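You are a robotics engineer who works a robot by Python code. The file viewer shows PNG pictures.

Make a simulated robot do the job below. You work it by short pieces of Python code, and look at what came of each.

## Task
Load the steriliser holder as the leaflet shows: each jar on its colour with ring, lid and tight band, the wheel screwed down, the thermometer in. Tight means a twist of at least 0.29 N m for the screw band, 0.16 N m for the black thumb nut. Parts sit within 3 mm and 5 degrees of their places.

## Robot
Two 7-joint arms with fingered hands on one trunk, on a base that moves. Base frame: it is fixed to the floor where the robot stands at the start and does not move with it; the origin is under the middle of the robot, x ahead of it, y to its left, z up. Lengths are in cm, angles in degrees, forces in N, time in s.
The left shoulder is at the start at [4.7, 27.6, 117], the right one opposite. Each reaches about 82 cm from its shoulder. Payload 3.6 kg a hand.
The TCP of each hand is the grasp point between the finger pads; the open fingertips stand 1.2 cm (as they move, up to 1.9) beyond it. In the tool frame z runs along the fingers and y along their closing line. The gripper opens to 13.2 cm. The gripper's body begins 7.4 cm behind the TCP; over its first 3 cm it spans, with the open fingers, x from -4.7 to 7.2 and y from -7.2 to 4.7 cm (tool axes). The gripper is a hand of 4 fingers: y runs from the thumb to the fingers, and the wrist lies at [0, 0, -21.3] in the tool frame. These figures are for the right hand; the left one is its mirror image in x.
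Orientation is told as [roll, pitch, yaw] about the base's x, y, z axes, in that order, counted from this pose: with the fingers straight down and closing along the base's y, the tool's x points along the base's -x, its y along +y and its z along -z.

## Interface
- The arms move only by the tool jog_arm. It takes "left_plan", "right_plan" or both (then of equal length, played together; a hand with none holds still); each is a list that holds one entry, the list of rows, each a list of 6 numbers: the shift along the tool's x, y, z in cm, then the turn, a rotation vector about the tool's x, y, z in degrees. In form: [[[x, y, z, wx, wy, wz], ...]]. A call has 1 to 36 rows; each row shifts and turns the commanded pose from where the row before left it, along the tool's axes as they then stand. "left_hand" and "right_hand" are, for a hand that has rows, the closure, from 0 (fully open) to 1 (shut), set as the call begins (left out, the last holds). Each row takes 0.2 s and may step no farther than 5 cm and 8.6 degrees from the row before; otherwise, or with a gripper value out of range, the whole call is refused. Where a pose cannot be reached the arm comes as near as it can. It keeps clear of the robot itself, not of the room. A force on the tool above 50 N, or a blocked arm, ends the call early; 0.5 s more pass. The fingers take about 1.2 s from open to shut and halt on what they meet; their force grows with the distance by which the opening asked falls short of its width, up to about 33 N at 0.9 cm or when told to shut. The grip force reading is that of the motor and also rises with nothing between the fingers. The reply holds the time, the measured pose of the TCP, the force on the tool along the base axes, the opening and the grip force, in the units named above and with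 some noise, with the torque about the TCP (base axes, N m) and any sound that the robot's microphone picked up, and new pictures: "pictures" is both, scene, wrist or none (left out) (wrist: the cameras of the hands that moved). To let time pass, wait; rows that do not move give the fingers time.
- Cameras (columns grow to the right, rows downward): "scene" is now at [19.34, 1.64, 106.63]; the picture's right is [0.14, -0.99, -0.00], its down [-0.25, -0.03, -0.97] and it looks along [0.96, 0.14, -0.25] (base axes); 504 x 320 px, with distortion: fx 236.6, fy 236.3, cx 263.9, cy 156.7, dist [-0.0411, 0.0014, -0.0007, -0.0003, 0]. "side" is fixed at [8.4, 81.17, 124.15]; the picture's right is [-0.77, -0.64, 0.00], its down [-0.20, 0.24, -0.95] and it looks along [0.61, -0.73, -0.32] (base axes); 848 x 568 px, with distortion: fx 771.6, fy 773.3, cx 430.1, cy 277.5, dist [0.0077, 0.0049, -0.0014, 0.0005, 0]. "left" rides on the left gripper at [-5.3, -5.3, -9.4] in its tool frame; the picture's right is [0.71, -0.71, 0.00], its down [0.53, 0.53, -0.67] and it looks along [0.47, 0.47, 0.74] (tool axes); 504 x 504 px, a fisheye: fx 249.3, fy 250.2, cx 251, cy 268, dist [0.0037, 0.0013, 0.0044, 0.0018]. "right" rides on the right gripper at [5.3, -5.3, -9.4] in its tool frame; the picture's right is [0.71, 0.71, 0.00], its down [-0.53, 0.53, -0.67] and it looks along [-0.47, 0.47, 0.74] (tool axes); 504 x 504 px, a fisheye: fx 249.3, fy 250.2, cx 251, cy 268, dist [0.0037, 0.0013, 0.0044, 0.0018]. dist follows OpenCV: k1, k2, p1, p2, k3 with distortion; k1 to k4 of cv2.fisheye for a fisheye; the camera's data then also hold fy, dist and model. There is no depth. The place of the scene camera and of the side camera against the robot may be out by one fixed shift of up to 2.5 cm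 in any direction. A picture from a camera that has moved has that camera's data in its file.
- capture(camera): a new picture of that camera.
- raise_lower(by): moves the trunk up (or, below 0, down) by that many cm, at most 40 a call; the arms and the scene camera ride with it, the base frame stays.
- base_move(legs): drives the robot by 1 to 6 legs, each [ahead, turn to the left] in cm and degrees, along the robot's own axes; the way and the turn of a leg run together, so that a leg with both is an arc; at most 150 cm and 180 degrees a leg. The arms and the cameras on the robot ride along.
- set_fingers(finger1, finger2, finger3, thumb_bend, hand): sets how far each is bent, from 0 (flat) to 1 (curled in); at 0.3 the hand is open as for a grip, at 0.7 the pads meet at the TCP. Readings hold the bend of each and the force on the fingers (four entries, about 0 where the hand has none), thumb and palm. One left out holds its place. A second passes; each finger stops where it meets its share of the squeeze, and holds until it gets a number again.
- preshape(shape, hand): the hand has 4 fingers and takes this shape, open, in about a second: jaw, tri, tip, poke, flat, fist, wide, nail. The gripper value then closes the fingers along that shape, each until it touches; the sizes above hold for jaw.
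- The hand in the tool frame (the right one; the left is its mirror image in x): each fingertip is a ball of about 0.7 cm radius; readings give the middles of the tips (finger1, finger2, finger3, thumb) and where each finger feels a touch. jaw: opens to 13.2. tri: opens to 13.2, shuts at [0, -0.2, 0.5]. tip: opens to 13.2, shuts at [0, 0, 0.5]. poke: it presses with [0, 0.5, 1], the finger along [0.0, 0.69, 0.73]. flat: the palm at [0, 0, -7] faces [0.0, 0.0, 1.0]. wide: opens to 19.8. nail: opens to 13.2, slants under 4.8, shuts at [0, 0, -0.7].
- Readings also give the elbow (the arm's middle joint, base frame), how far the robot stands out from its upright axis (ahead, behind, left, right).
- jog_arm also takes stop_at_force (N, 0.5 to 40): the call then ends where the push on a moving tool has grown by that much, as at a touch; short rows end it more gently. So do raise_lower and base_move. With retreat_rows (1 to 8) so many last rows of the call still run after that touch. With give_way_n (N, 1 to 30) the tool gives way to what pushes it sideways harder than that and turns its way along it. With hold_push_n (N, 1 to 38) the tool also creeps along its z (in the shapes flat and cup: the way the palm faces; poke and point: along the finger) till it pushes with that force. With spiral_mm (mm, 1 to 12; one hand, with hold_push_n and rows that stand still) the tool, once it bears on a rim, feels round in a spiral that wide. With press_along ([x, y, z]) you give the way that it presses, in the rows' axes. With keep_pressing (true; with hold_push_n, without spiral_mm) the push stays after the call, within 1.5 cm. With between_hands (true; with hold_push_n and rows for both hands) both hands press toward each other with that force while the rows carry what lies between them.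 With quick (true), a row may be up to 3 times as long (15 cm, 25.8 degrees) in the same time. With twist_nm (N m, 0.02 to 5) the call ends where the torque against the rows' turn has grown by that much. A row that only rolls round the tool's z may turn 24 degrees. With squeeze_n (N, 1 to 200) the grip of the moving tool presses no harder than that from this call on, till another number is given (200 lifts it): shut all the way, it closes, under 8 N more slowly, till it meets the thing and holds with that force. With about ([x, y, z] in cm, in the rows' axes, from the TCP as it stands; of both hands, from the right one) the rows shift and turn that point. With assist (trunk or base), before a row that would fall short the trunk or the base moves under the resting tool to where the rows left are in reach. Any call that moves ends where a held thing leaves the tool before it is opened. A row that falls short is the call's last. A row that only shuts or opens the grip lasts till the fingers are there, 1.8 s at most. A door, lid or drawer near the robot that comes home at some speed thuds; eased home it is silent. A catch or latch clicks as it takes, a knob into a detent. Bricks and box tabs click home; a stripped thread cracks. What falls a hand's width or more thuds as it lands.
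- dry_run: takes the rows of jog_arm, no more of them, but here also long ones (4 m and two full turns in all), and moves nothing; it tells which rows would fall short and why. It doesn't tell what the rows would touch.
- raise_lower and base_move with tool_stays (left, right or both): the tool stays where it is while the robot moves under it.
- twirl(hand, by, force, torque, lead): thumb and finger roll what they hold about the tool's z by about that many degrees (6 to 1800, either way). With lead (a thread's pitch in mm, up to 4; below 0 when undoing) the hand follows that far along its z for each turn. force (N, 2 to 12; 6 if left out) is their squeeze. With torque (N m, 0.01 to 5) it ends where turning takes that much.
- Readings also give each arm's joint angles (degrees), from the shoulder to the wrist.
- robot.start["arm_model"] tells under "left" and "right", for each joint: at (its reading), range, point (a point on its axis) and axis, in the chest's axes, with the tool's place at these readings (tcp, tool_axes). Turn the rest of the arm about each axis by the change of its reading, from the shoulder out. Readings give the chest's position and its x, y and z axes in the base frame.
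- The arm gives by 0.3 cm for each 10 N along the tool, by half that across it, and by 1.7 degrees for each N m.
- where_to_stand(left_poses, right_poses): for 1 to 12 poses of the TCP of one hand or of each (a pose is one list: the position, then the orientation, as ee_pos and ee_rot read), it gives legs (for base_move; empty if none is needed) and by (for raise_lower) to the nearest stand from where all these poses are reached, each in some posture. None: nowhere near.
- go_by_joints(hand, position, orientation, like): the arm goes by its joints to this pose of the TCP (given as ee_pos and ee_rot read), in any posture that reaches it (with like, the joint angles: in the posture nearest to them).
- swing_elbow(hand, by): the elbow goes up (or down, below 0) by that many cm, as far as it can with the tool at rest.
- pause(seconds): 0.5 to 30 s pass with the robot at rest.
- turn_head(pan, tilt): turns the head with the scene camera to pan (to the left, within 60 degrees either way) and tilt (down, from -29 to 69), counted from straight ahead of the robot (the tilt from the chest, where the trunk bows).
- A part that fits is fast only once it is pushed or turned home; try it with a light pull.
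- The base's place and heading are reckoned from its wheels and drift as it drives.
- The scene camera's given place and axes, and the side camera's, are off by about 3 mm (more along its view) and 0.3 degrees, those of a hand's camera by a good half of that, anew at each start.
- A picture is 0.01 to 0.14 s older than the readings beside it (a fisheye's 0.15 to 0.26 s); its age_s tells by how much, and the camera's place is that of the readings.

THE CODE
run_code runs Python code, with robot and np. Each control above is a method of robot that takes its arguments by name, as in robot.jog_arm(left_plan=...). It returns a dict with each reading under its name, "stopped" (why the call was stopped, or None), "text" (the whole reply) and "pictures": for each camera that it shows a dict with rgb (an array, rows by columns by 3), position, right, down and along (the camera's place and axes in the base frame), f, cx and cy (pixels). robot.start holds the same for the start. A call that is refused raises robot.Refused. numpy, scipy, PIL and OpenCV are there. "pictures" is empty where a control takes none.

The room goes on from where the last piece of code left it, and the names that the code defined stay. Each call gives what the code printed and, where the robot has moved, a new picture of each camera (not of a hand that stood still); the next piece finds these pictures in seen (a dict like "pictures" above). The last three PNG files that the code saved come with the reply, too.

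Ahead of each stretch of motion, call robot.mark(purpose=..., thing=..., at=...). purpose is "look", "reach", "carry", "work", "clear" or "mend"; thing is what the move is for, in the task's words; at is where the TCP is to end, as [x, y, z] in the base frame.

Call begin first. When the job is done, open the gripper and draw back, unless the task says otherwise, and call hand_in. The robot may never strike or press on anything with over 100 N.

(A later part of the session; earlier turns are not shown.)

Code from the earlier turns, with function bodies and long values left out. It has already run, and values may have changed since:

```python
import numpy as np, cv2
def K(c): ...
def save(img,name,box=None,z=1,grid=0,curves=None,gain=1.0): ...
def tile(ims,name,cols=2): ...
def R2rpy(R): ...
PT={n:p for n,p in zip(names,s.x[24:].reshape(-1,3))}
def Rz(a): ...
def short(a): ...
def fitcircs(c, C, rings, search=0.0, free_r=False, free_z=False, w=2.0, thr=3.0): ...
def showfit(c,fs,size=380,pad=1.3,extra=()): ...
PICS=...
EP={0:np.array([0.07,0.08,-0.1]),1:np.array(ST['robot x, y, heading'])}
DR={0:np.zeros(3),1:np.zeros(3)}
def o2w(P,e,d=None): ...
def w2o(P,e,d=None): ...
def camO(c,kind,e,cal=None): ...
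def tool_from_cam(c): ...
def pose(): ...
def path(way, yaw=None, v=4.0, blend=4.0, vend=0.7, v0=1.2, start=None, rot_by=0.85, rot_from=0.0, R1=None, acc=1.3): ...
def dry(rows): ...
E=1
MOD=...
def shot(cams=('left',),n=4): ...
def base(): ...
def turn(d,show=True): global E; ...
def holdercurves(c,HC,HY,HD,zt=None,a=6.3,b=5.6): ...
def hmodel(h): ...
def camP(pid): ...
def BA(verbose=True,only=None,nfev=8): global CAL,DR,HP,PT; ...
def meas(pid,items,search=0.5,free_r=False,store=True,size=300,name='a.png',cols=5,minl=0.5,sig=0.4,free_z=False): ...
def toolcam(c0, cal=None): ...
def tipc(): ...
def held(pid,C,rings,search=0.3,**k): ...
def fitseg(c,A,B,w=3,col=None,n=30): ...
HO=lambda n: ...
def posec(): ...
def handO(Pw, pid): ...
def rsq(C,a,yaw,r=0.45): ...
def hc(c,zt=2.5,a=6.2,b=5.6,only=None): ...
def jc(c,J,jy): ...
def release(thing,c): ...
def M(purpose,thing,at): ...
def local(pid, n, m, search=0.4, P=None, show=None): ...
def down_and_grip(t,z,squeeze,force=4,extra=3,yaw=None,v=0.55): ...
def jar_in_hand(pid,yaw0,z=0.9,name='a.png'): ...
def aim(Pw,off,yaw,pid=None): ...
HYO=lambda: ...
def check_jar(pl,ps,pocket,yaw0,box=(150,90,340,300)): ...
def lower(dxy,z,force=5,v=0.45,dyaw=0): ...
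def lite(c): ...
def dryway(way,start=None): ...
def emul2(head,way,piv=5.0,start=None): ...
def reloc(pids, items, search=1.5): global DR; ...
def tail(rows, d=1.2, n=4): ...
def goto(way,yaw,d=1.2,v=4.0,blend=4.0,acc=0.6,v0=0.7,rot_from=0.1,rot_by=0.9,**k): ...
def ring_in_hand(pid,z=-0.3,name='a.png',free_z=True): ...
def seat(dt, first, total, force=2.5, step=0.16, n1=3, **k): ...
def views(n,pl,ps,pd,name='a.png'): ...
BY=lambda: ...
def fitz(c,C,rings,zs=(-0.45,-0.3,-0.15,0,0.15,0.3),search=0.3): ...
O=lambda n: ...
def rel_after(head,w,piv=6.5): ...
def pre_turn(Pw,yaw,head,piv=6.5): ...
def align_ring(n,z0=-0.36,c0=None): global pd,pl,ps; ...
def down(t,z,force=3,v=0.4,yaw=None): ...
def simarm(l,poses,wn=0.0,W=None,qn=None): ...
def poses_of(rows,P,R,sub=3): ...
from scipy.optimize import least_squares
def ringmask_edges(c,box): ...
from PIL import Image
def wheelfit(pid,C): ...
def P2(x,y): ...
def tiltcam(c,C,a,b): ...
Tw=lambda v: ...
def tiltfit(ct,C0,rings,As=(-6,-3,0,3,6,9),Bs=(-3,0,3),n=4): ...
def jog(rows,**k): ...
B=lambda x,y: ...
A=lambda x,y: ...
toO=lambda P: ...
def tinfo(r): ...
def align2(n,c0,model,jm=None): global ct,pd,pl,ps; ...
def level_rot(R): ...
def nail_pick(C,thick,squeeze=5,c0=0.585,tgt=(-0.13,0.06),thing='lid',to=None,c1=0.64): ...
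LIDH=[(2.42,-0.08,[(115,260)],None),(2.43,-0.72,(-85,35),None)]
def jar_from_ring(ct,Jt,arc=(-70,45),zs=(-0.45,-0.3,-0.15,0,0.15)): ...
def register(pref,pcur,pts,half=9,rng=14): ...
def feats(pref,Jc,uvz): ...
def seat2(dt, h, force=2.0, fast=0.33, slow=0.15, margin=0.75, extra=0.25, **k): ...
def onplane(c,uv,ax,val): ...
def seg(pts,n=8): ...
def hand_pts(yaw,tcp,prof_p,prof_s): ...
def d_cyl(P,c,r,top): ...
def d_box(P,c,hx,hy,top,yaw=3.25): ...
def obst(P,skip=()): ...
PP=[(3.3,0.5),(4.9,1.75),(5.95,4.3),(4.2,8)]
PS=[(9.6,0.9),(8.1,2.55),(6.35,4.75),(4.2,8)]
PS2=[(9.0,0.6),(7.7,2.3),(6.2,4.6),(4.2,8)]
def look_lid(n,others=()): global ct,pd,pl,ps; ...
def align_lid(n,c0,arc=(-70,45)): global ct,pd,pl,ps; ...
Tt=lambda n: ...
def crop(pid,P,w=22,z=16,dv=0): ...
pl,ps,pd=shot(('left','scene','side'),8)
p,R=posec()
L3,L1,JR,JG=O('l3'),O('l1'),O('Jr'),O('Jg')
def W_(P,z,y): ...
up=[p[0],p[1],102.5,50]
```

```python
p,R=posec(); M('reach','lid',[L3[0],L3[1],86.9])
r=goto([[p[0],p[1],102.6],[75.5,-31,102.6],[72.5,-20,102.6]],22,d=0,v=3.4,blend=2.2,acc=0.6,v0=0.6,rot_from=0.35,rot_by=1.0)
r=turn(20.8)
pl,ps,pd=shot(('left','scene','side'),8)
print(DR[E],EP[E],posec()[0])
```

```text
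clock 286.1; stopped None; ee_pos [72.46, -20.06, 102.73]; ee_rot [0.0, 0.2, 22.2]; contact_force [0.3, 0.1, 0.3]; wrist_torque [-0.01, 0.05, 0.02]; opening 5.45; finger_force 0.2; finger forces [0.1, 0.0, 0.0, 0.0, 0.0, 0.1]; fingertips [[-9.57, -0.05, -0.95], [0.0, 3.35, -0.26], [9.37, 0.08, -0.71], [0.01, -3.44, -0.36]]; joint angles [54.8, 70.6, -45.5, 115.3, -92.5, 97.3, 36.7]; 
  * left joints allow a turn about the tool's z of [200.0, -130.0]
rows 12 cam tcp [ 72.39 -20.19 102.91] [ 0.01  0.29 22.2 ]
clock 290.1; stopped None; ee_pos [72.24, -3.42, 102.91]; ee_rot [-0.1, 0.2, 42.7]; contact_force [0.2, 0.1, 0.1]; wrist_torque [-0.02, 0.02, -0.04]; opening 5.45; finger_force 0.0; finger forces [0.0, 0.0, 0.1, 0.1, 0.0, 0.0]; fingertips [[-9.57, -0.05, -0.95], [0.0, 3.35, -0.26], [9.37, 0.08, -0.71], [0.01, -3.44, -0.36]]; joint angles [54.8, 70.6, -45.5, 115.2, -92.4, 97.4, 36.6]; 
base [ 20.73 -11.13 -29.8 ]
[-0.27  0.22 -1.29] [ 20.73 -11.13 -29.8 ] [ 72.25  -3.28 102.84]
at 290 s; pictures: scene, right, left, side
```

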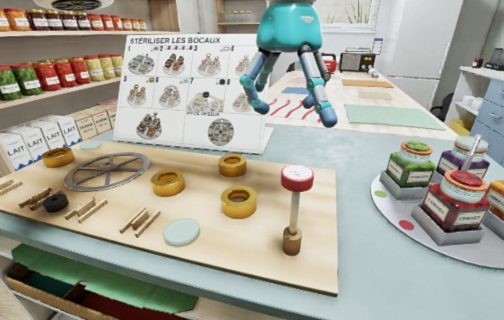

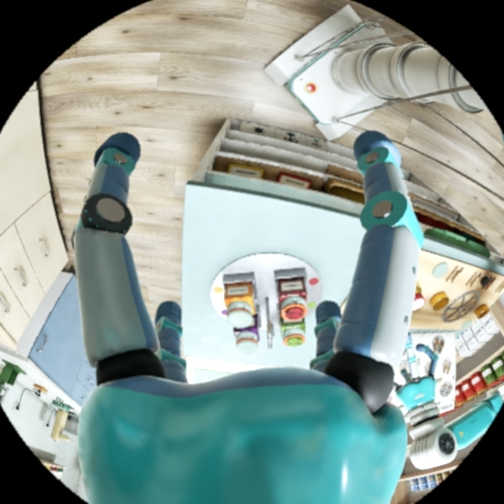

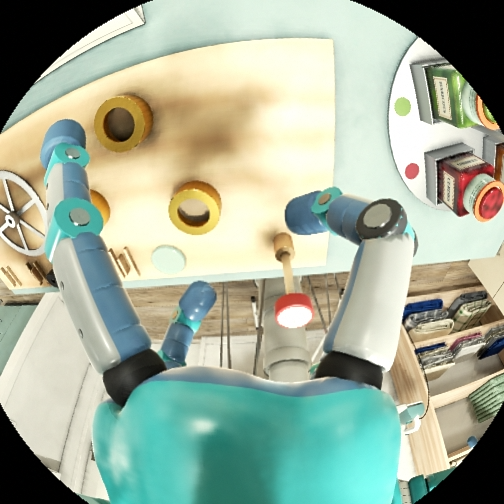

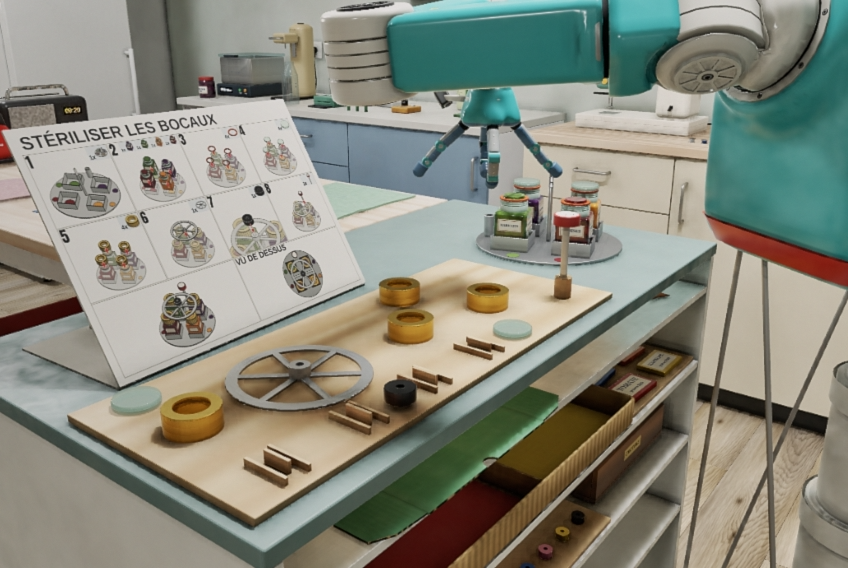

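```python
def relocate(obs,search=0.8,apply=True):
    # obs: [(pid,name,model)]; rigid correction of the odometry of this epoch
    Pm=[];Pw=[];ims=[]
    for pid,n,m in obs:
        c=camO(*PICS[pid]); P=w2o(PT[n],E); f=fitcircs(c,P,MOD[m] if isinstance(m,str) else m,search=search)
        print(pid,n,np.round(f['C']-P,2),'%.2f'%f['inl']); ims.append(showfit(c,f,220))
        if f['inl']>0.55: Pm.append(f['C']); Pw.append(PT[n])
    Pm=np.array(Pm);Pw=np.array(Pw)
    s=least_squares(lambda d: np.r_[(o2w(Pm,E,d)-Pw)[:,:2].ravel(),0.15*(d-DR[E])],DR[E],loss='soft_l1',f_scale=0.15)
    print('DR',DR[E],'->',s.x,'res',np.round((o2w(Pm,E,s.x)-Pw)[:,:2],2).tolist())
    if apply: DR[E]=s.x
    tile(ims,'b.png',6)
relocate([(pl,'bC','band'),(pl,'bD','band'),(pl,'l3','lid'),(pl,'dg','dot'),(pl,'dr','dot'),(pl,'therm','therm'),(ps,'bB','band'),(ps,'bC','band'),(ps,'bD','band'),(ps,'l3','lid'),(ps,'dr','dot'),(ps,'bA','band')])
```

```text
left88 bC [ 0.13 -0.13  0.  ] 1.00
left88 bD [ 0.11 -0.04  0.  ] 1.00
left88 l3 [0.06 0.01 0.  ] 0.86
left88 dg [ 0.03 -0.21  0.  ] 1.00
left88 dr [-0.   -0.14  0.  ] 1.00
left88 therm [-0.02  0.02  0.  ] 0.78
scene88 bB [-1.01 -0.52  0.  ] 0.55
scene88 bC [-0.06  0.04  0.  ] 1.00
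scene88 bD [-0.1   0.07  0.  ] 1.00
scene88 l3 [-0.1  -0.01  0.  ] 0.87
scene88 dr [-0.34  0.04  0.  ] 1.00
scene88 bA [-0.16 -0.18  0.  ] 0.87
DR [-0.27  0.22 -1.29] -> [-0.22  0.32 -1.33] res [[0.19, -0.08], [0.16, 0.02], [0.12, 0.08], [0.06, -0.16], [0.03, -0.08], [0.03, 0.09], [-0.96, -0.43], [0.0, 0.1], [-0.04, 0.13], [-0.05, 0.06], [-0.31, 0.1], [-0.08, -0.12]]
at 290 s; pictures: b.png
```

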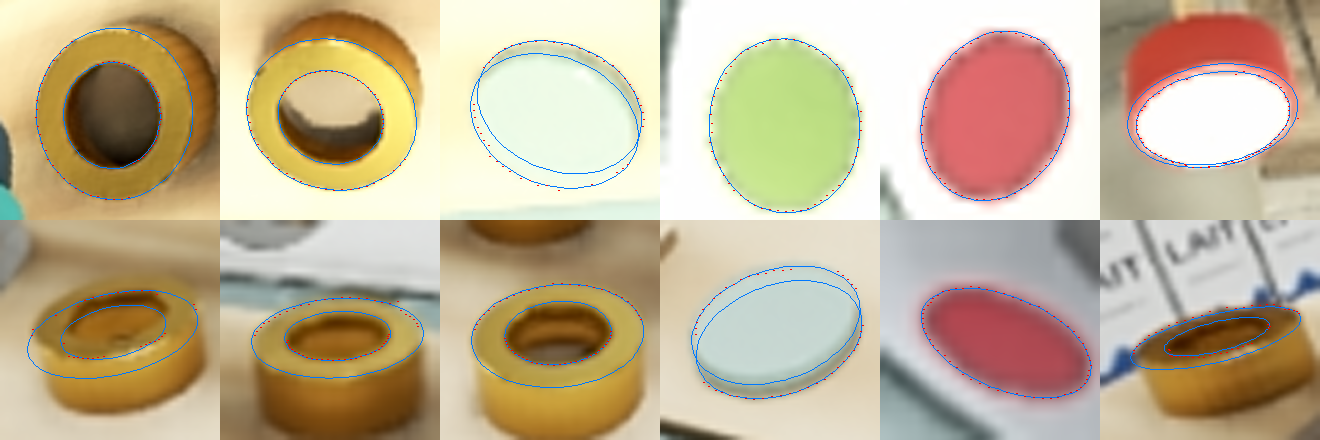

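```python
GONE={'l2','l4'}; JT={'Jp':96.35,'Jo':96.35,'Jr':95.95,'Jg':95.95}
LF=np.array([[83.7,46.6,85.7],[88.1,5.2,85.7]])
def d_leaf(P):
    # leaflet: a plate leaning back from its bottom edge
    a,b=LF; u=(b-a)/np.linalg.norm(b-a); nx=np.array([-u[1],u[0],0]); v=nx*np.sin(np.radians(23))+np.array([0,0,1])*np.cos(np.radians(23)); n=np.cross(u,v)
    q=np.c_[(P-a)@u,(P-a)@v,(P-a)@n]; L=np.linalg.norm(b-a)
    return np.linalg.norm(np.c_[np.maximum(0,np.maximum(-q[:,0],q[:,0]-L)),np.maximum(0,np.maximum(-q[:,1],q[:,1]-29)),q[:,2]],axis=1)
def clear(rows,skip=(),prof=None,start=None,show=4):
    p,R=start or posec(); best={}
    for i,(P_,R_) in enumerate(poses_of(rows,p,R,3)):
        y=R2rpy(R_)[2]; H=o2w(hand_pts(y,P_,*(prof or (PP,PS))),E); o=obst(H,set(skip)|GONE)
        for j in JT:
            if j not in skip: o[j]=d_cyl(H,PT[j],2.9 if JT[j]>96.5 else 2.46,JT[j]).min()-0.88
        if 'rod' not in skip: o['rod']=d_cyl(H,PT['rod'],0.32,99.68).min()-0.88
        o['leaf']=d_leaf(H).min()-0.88
        a=np.radians(y-45); cam=o2w(np.array([P_+[7.5*np.cos(a),7.5*np.sin(a),9.4],P_+[8.5*np.cos(a),8.5*np.sin(a),12]]),E); o['leafcam']=d_leaf(cam).min()-2.2
        for k,v in o.items():
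            if k not in best or v<best[k][0]: best[k]=(round(float(v),2),i//3)
    return sorted(best.items(),key=lambda x:x[1][0])[:show]
def plan(way,yaw,d=1.2,v=4.0,blend=4.0,acc=0.6,v0=0.7,rot_from=0.1,rot_by=0.9,start=None):
    st=start or posec(); way=[list(w) for w in way]; way[-1][2]+=d
    rows=path(way,yaw=yaw,v=v,v0=v0,vend=0.45,start=st,blend=blend,acc=acc,rot_from=rot_from,rot_by=rot_by)
    return tail(rows,d) if d>0 else rows
yw=28.3; t=aim(PT['l3'],[-0.13,0.06],yw); p,R=posec()
rows=plan([[66,3,99.5],[t[0]+0.6,t[1]-0.4,93],[t[0],t[1],90.3]],yw,d=0.9,v=3.2,blend=2.5,acc=0.6,v0=0.6,rot_from=0.0,rot_by=0.7); c=clear(rows); print(len(rows),dry(rows),c)
if c[0][1][0]>0.8:
    r=jog(rows); f,g,hs=look_lid('l3',['bB','bD'])
```

```text
15 None [('bB', (1.55, 14)), ('therm', (1.98, 3)), ('l3', (2.37, 14)), ('bD', (2.96, 14))]
clock 293.5; stopped None; ee_pos [59.2, 8.04, 90.29]; ee_rot [0.0, 0.1, 28.7]; contact_force [-0.1, 0.9, 0.4]; wrist_torque [-0.02, 0.03, 0.0]; opening 5.45; finger_force 0.0; finger forces [0.1, 0.0, 0.1, 0.1, 0.1, 0.0]; fingertips [[-9.57, -0.05, -0.95], [0.0, 3.35, -0.26], [9.37, 0.08, -0.71], [0.01, -3.44, -0.36]]; joint angles [17.7, 86.5, -44.9, 142.5, -114.9, 75.3, 31.0]; 
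  * left joints allow a turn about the tool's z of [200.0, -160.0]
model [ 0.08  0.06 -2.58] fit [ 0.05  0.1  -2.58] [2.34 2.47] 0.87 free z [ 0.17 -0.11 -2.44] 0.87
bB [12.21  3.72 -0.85] [12.27  3.53 -0.85] 0.55
bD [ 4.53 -8.5  -0.82] [ 4.57 -8.61 -0.82] 0.61
at 293 s; pictures: scene, left, side, b.png
```

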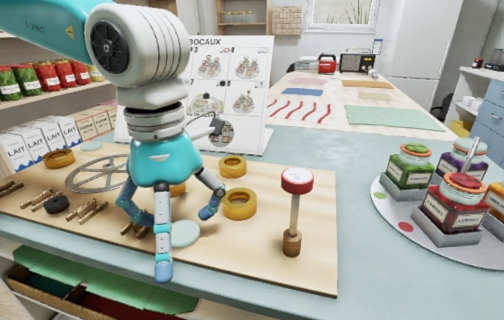

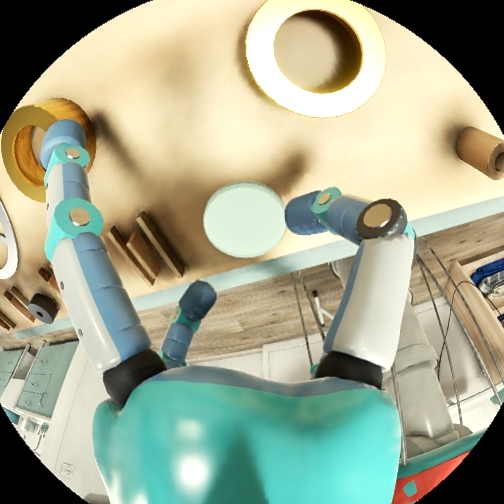

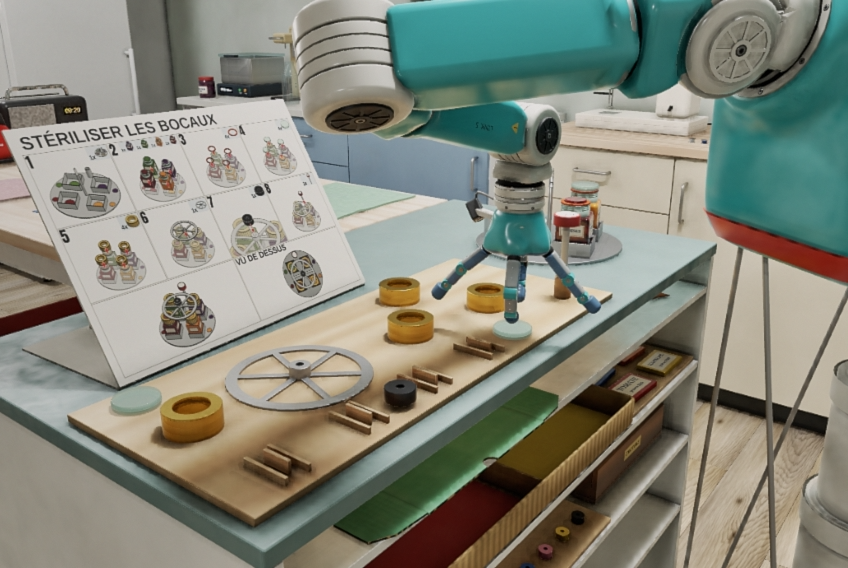

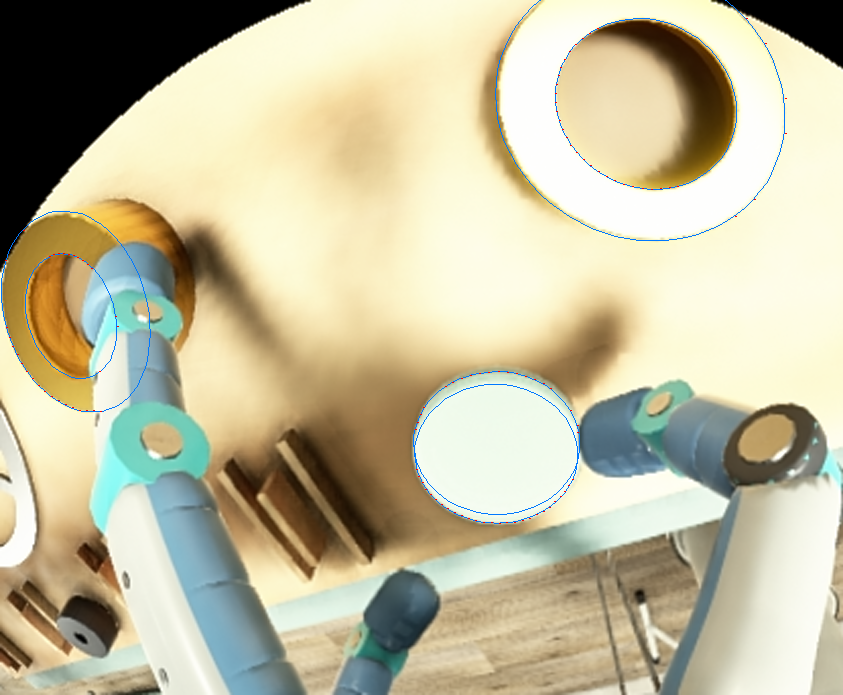

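```python
r=nail_pick([0.1,0.02,-2.55],0.78,c0=None,c1=0.63)
if 3.6<r['left_opening']<4.8:
    M('carry','lid',[*O('Jr')[:2],95.3])
    r=jog([[0,0,-0.4,0,0,0],[0,0,-0.8,0,0,0],[0,0,-0.6,0,0,0]]); print(posec()[0]); tinfo(r)
pa,pd=shot(('left','side'),8); ct=toolcam(PICS[pa][0]); f0=fitz(ct,[-0.1,0.1,0.7],LIDH,zs=(-0.3,-0.15,0,0.15),search=0.2); print(f0['C'],f0['inl'])
tile([showfit(ct,f0,700,1.5),crop(pd,PT['l3']+[0,0,1.5],30,11.6)],'b.png',2)
```

```text
touch at 87.23736769743185 after 2.9474124004320146 expected 2.95 5.42
contacts (inward, below): [None, (0.32, 0.81), None, (0.27, 0.73)]
[59.48  8.14 86.99] 4.75
contacts (inward, below): [None, (0.59, 0.08), None, (0.66, -0.03)]
[59.6  8.2 87. ] 4.27 [2.4, 3.3, 0.1, 0.0, 3.8, 0.1]
contacts (inward, below): [(0.0, 0.61), (0.47, 0.01), None, (0.45, 0.0)]
clock 300.0; stopped None; ee_pos [59.64, 8.0, 88.7]; ee_rot [0.0, -0.1, 28.5]; contact_force [0.1, 0.6, 1.0]; wrist_torque [0.02, -0.03, 0.03]; opening 4.15; finger_force 5.1; finger forces [0.0, 3.9, 0.0, 0.0, 3.9, 0.0]; fingertips [[-8.09, 0.03, 0.04], [0.04, 2.76, -0.71], [8.26, -0.05, 0.16], [0.07, -2.82, -0.73]]; joint angles [16.7, 84.4, -46.0, 140.2, -117.4, 74.9, 30.0]; 
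  * left_touch [None, [-0.31, 2.42, -0.13], None, [0.24, -2.28, -0.38]]
  * left joints allow a turn about the tool's z of [210.0, -170.0]
[59.5   7.99 88.66]
contacts (inward, below): [None, (0.35, 0.58), None, (0.54, 0.35)]
[-0.2   0.2   0.43] 0.6629213483146067
at 300 s; pictures: scene, left, side, b.png
```

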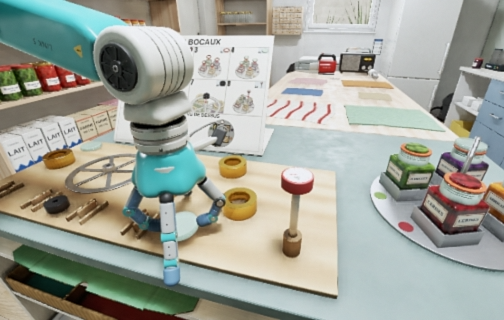

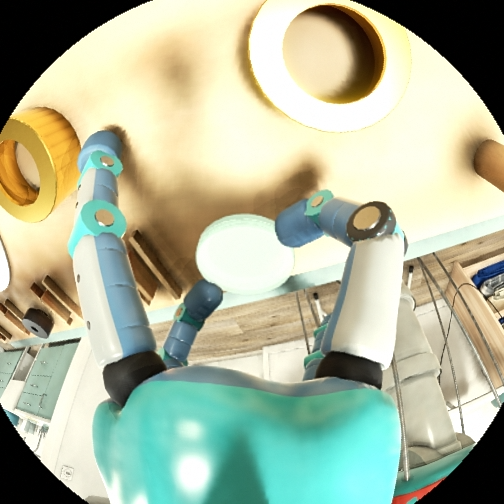

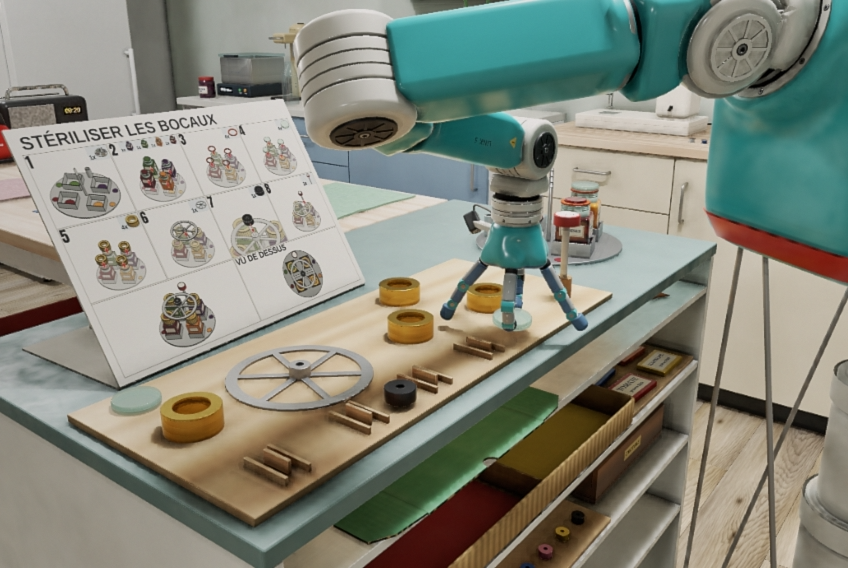

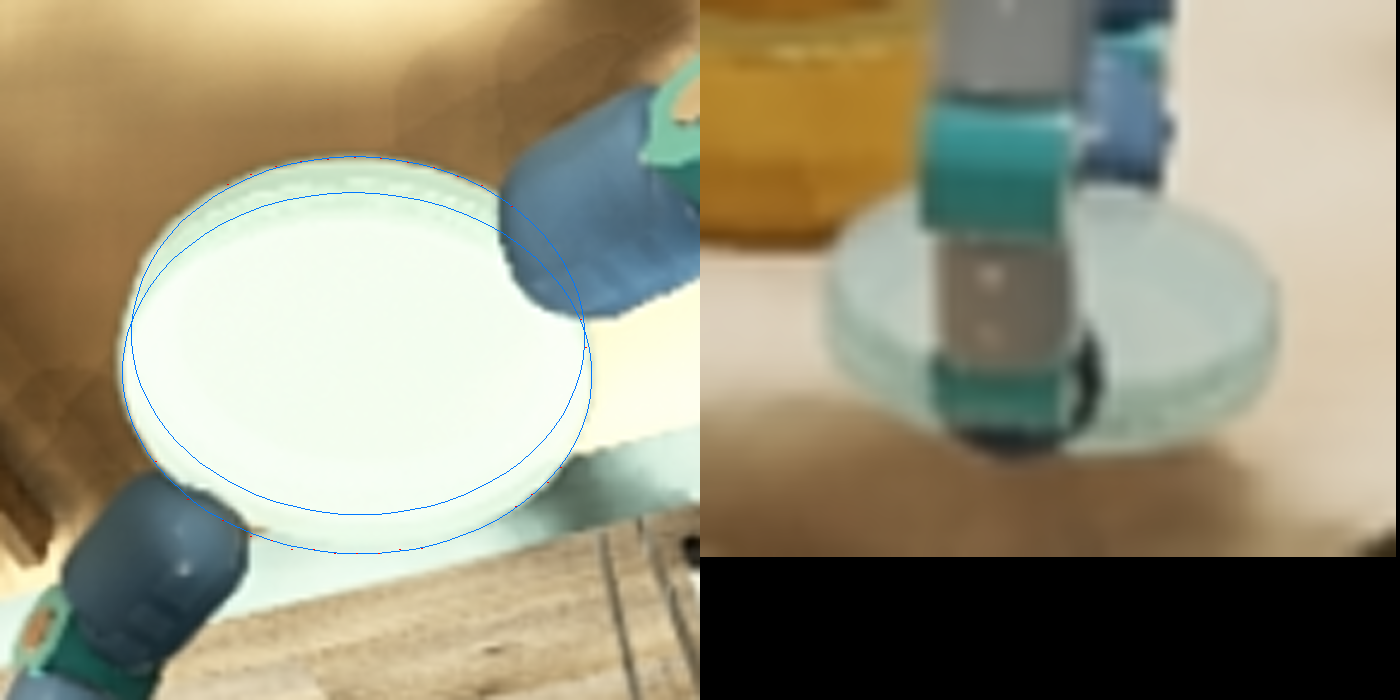

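```python
GONE.add('l3'); PSG=[(8.2,-0.1),(7.2,1.95),(6.0,4.4),(4.2,8)]; PPG=[(2.8,0.7),(4.65,1.73),(5.8,4.27),(4.2,8)]
b_=tiltfit(ct,f0['C'],LIDH,As=(-4,-2,0,2),Bs=(-4,-2,0,2,4),n=4)
p,R=posec(); yw=50.0; t=aim(PT['Jr'],[-0.1,0.1],yw)+[0.05,0,0]
rows=plan([[p[0],p[1],92],[68,3,99.5],[72.5,-12,102],[t[0],t[1],101.8],[t[0],t[1],97.3]],yw,d=1.0,v=2.6,blend=2.5,acc=0.35,v0=0.4); c=clear(rows,prof=(PPG,PSG)); print(len(rows),dry(rows),c)
if c[0][1][0]>0.5:
    r=jog(rows); tinfo(r); f,gs=align_lid('Jr',f0['C'])
```

```text
0.68 (0, 2, array([-0.24,  0.25,  0.34]))
0.66 (-4, -2, array([-0.1 ,  0.1 ,  0.58]))
0.62 (-4, 0, array([-0.2 ,  0.19,  0.39]))
0.61 (-2, 2, array([-0.16,  0.23,  0.44]))
29 None [('therm', (0.27, 10)), ('Jr', (1.18, 28)), ('rod', (1.44, 28)), ('Jg', (1.59, 28))]
at 300 s; pictures: scene, side
```

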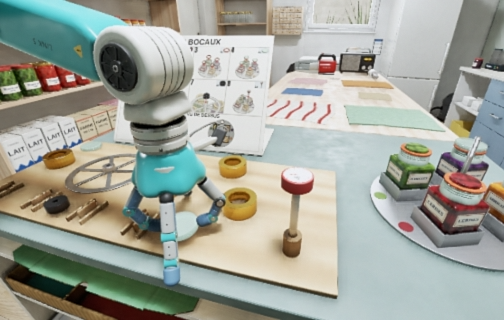

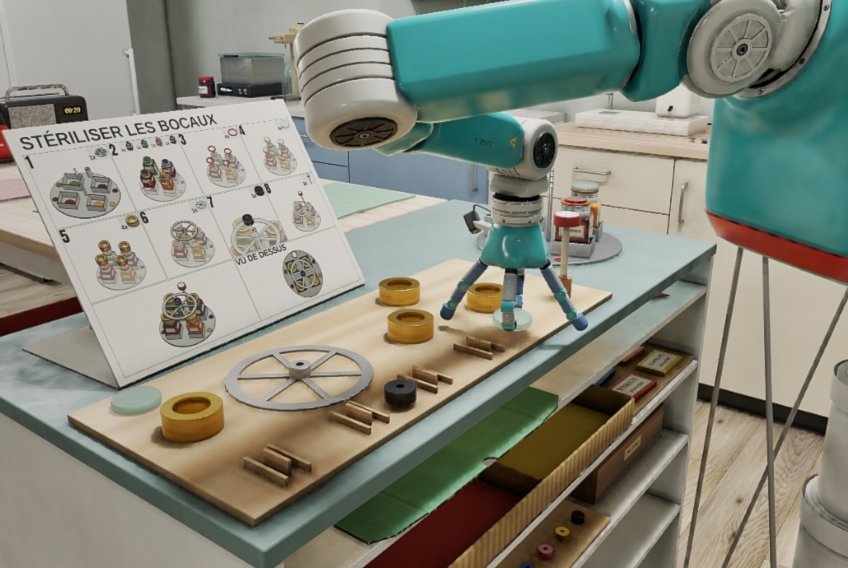

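```python
rows=plan([[p[0],p[1],92],[70,3,100.8],[73.5,-12,102.3],[t[0],t[1],101.8],[t[0],t[1],97.3]],yw,d=1.0,v=2.6,blend=2.5,acc=0.35,v0=0.4); c=clear(rows,prof=(PPG,PSG)); print(len(rows),dry(rows),c)
if c[0][1][0]>1.0:
    r=jog(rows); tinfo(r); f,gs=align_lid('Jr',f0['C'])
```

```text
30 None [('Jr', (1.18, 29)), ('rod', (1.44, 29)), ('Jg', (1.59, 29)), ('bB', (1.63, 0))]
clock 306.3; stopped None; ee_pos [72.75, -28.02, 97.57]; ee_rot [-0.1, -0.1, 49.9]; contact_force [0.1, 0.4, 0.6]; wrist_torque [-0.01, -0.02, 0.01]; opening 4.03; finger_force 5.0; finger forces [0.0, 4.4, 0.1, 0.1, 4.2, 0.0]; fingertips [[-7.94, 0.02, 0.15], [-0.03, 2.67, -0.73], [8.26, -0.05, 0.16], [0.04, -2.8, -0.51]]; joint angles [73.3, 27.4, -60.1, 71.4, -105.7, 94.4, 44.4]; 
  * left_touch [None, [-0.51, 2.31, -0.04], None, [0.08, -2.37, -0.36]]
  * left joints allow a turn about the tool's z of [210.0, -130.0]
contacts (inward, below): [None, (0.35, 0.69), None, (0.43, 0.15)]
lid [-0.23  0.16  0.16] 0.48
model [-0.13 -0.1  -1.46]
   [-0.46 -0.22 -1.91] 0.79 0.24
   [-0.42 -0.28 -1.76] 0.85 0.28
   [-0.37 -0.32 -1.61] 0.85 0.29
   [-0.31 -0.35 -1.46] 0.82 0.29
   [-0.27 -0.4  -1.31] 0.79 0.34
at 306 s; pictures: scene, left, side, b.png
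```

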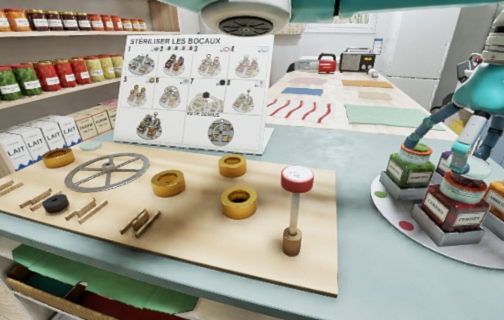

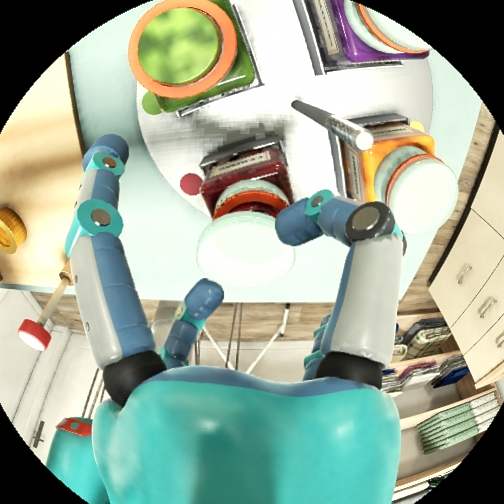

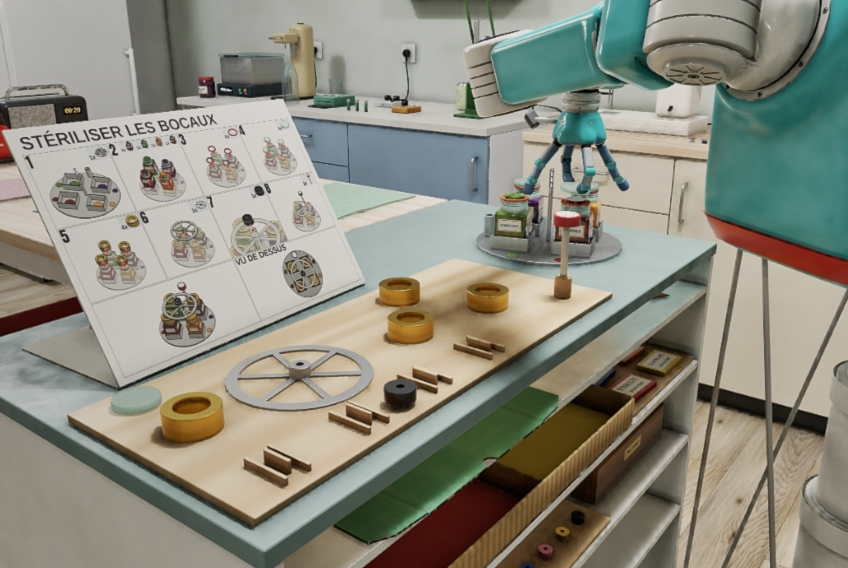

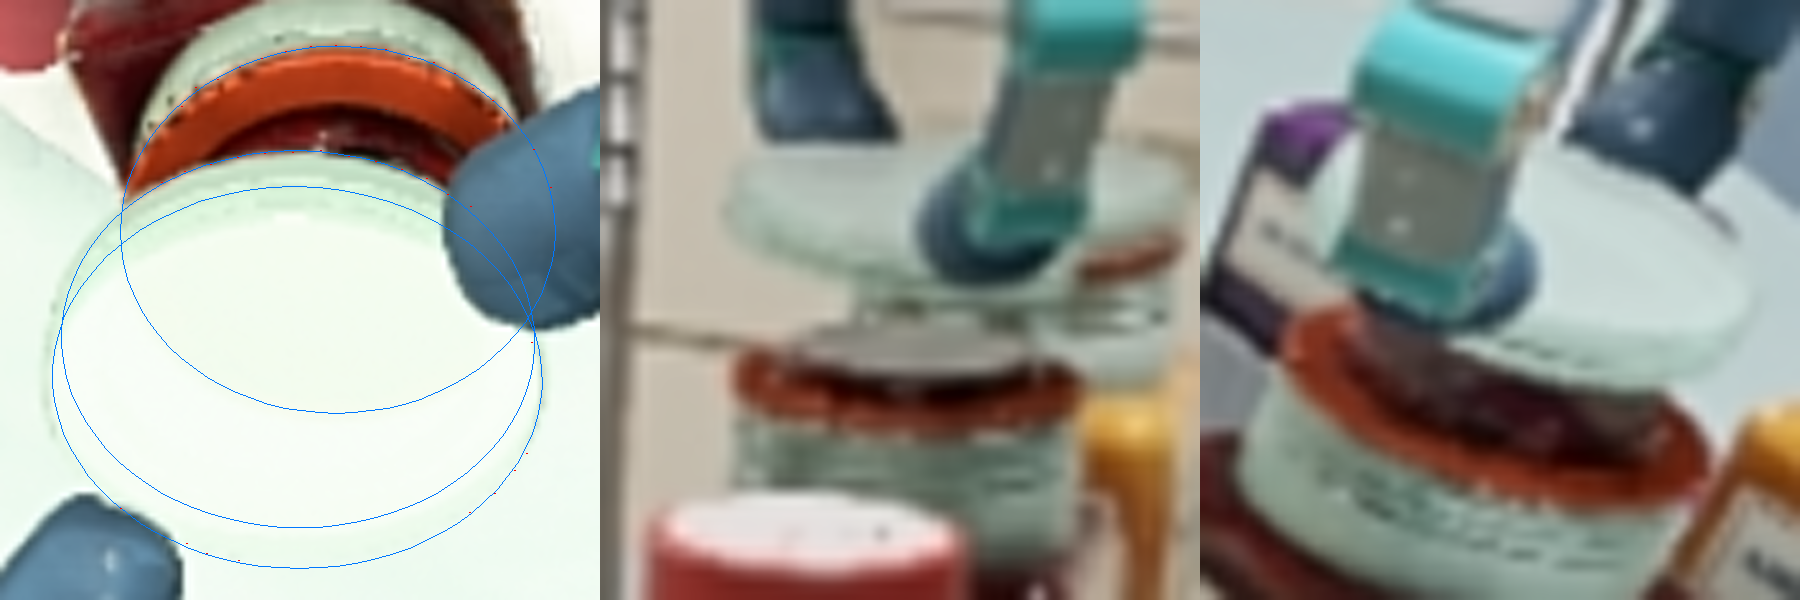

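```python
d=np.array([-0.33,-0.36])
rows=[[-d[0]*x,d[1]*x,0.27,-4.5*x,0,0] for x in (0.35,0.4,0.25)]
r=jog([[float(v) for v in q] for q in rows],stop_at_force=2.5); tinfo(r); print(posec()[0],R2rpy(posec()[1]))
def levelcam(pid):
    # camera in a level frame at the TCP, with the tool's yaw
    p,R=tool_from_cam(PICS[pid][0]); y=R2rpy(R)[2]; c=dict(camO(*PICS[pid])); Mz=Rz(-y)
    c['position']=Mz@(c['position']-p)
    for k in ['right','down','along']: c[k]=Mz@c[k]
    return c,(lambda n: Mz@(handO(PT[n],pid)-p))
pl,ps,pd=shot(('left','scene','side'),8); cv,Tt=levelcam(pl); print(Tt('Jr')); gs=jar_from_ring(cv,Tt('Jr'),(-50,40))
b_=tiltfit(cv,[-0.12,0.1,0.3],LIDH,As=(-4,-2,0,2),Bs=(-2,0,2),n=4)
im=showfit(cv,[gs[1]],640,1.5); a=np.array(im).astype(float); im2=Image.fromarray(np.clip((a-170)*3,0,255).astype(np.uint8))
tile([im2,crop(pd,PT['Jr'],22,14.5),crop(ps,PT['Jr']-[0,0,0],32,10),im],'b.png',2)
```

```text
clock 307.4; stopped None; ee_pos [72.93, -28.66, 96.56]; ee_rot [4.4, -0.1, 49.7]; contact_force [-0.1, 0.1, -0.7]; wrist_torque [-0.01, 0.02, 0.01]; opening 4.03; finger_force 5.0; finger forces [0.0, 4.3, 0.0, 0.0, 4.0, 0.1]; fingertips [[-7.94, 0.02, 0.15], [-0.03, 2.67, -0.73], [8.26, -0.05, 0.16], [0.04, -2.8, -0.51]]; joint angles [74.8, 23.4, -60.7, 62.2, -103.5, 95.9, 39.6]; 
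  * left_touch [None, [-0.37, 2.24, -0.05], None, [0.05, -2.38, -0.28]]
  * left joints allow a turn about the tool's z of [210.0, -140.0]
contacts (inward, below): [None, (0.43, 0.68), None, (0.42, 0.23)]
[ 72.79 -28.47  96.63] [ 4.39 -0.03 49.7 ]
[ 0.23  0.29 -0.7 ]
   [-0.15  0.33 -1.15] 0.83 0.22
   [-0.09  0.27 -1.  ] 0.83 0.23
   [-0.04  0.21 -0.85] 0.73 0.14
   [ 0.    0.14 -0.7 ] 0.80 0.26
   [ 0.04  0.06 -0.55] 0.80 0.18
0.5 (2, -2, array([-0.11,  0.07,  0.35]))
0.45 (2, 0, array([-0.22,  0.16,  0.13]))
0.41 (2, 2, array([-0.25,  0.22,  0.05]))
0.37 (0, -2, array([-0.1 ,  0.07,  0.34]))
at 307 s; pictures: scene, left, side, b.png
```

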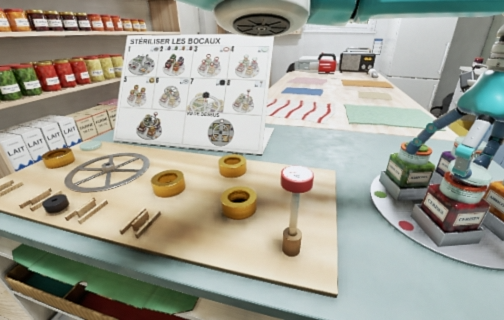

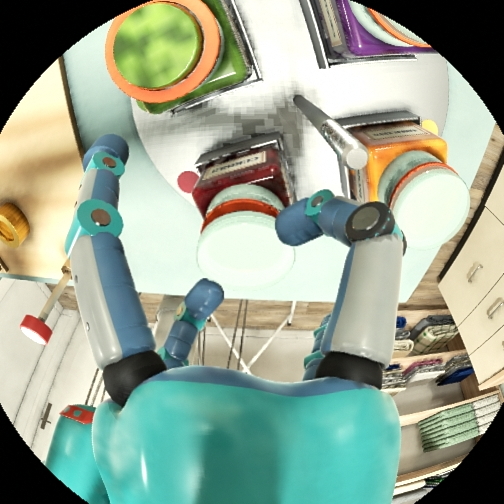

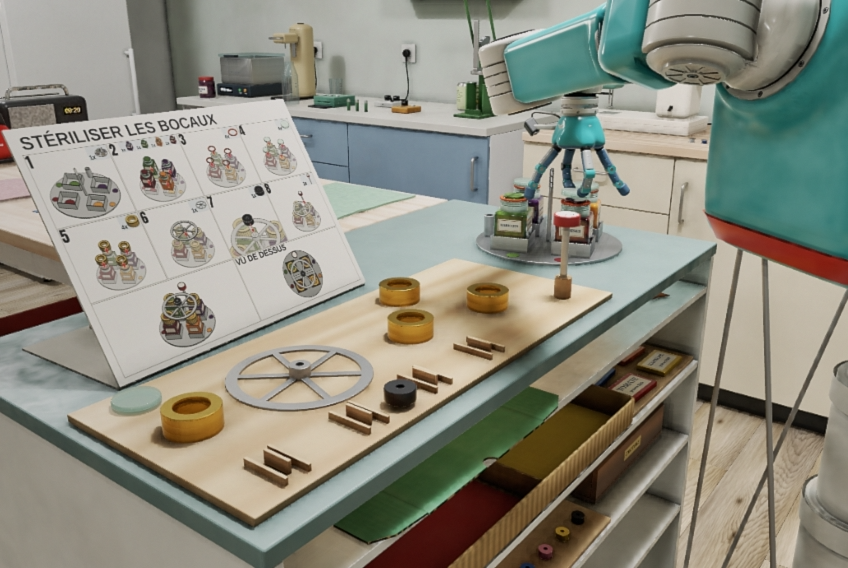

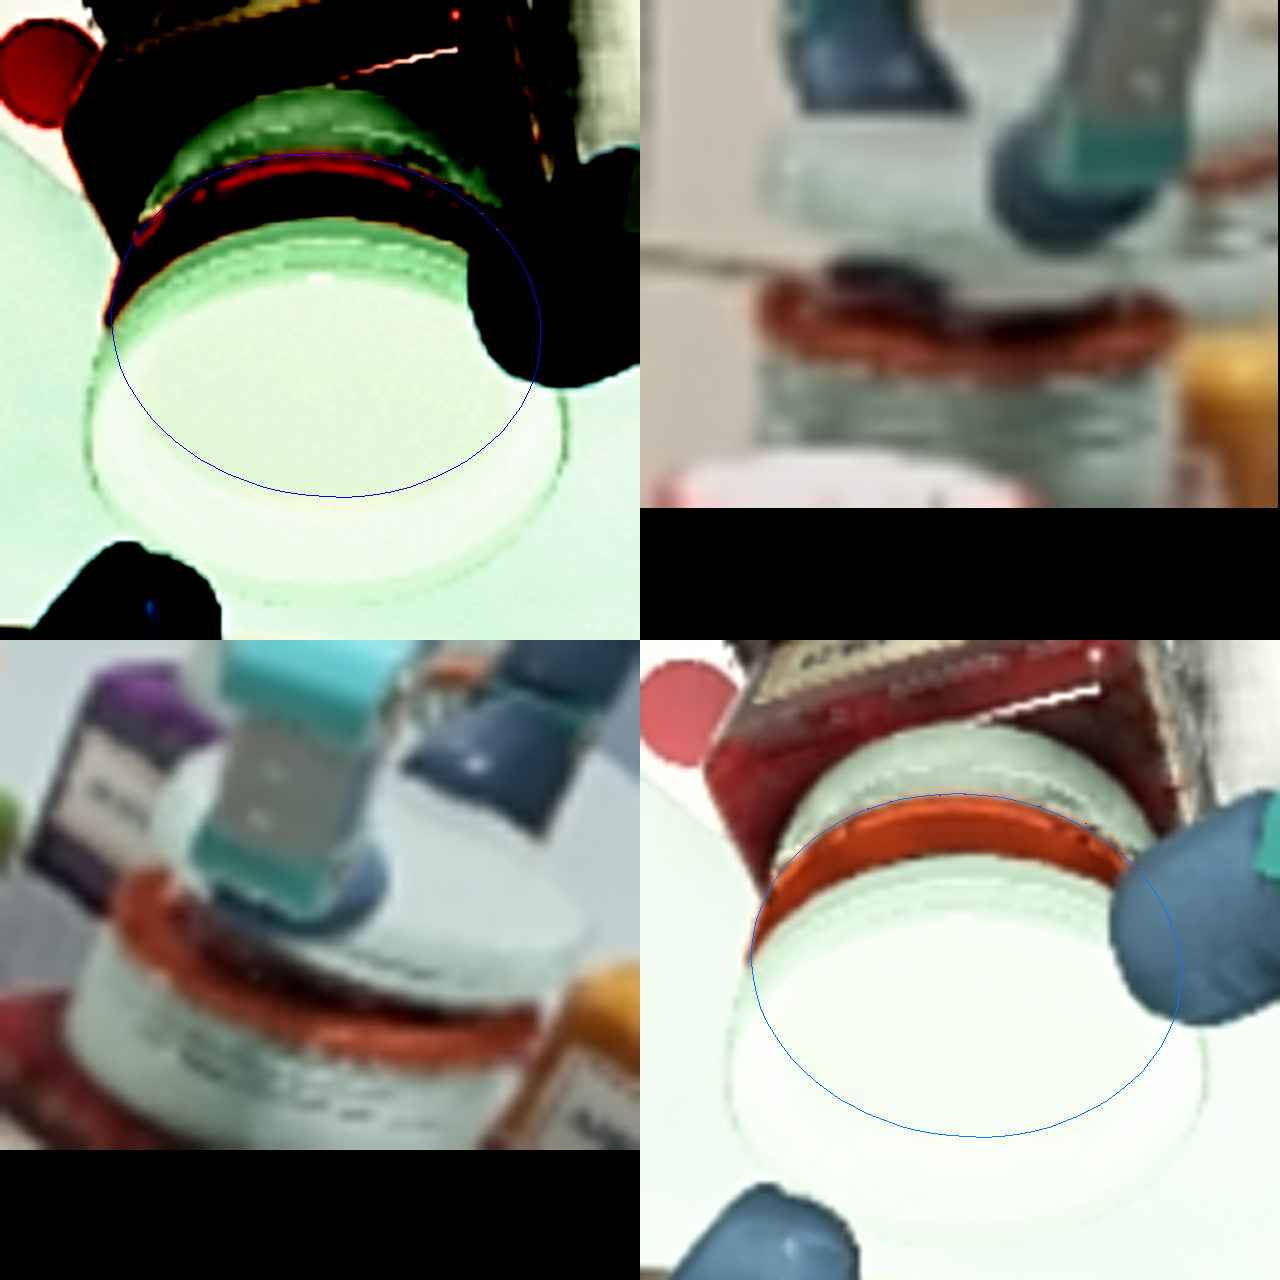

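```python
r=seat2([0.02,0.16],0.9,margin=0.7,force=2.5)
pl,ps,pd=shot(('left','scene','side'),8)
tile([save(camP(pl),None,(185,180,315,300),5),crop(pd,PT['Jr'],22,14.5),crop(ps,PT['Jr'],32,10)],'b.png',2)
```

```text
clock 309.9; stopped stopped in row 9 (left hand): the force on the tool changed by as much as was asked; the commanded pose now lies on the row's line, as far along as the tool got; ee_pos [72.64, -28.47, 95.67]; ee_rot [4.4, -0.2, 49.7]; contact_force [-0.5, 0.5, 0.4]; wrist_torque [-0.03, 0.04, 0.01]; opening 4.11; finger_force 4.9; finger forces [0.1, 4.8, 0.0, 0.1, 4.4, 0.0]; fingertips [[-7.94, 0.02, 0.15], [-0.03, 2.67, -0.73], [8.26, -0.05, 0.16], [0.04, -2.8, -0.51]]; joint angles [73.9, 23.6, -61.2, 63.1, -103.8, 95.2, 40.2]; 
  * left_touch [None, [-0.31, 2.29, -0.12], None, [0.15, -2.49, -0.39]]
  * left joints allow a turn about the tool's z of [210.0, -140.0]
  * stopped in row 9 (left hand) the force on the tool changed by as much as was asked; the commanded pose now lies on the row's line, as far along as the tool got
cam tcp [ 72.51 -28.4   95.67] [ 4.38 -0.05 49.85] moved (tool level) [-0.12  0.18 -0.98] expected 0.9
contacts (inward, below): [None, (0.38, 0.61), None, (0.31, 0.12)]
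at 310 s; pictures: scene, left, side, b.png
```

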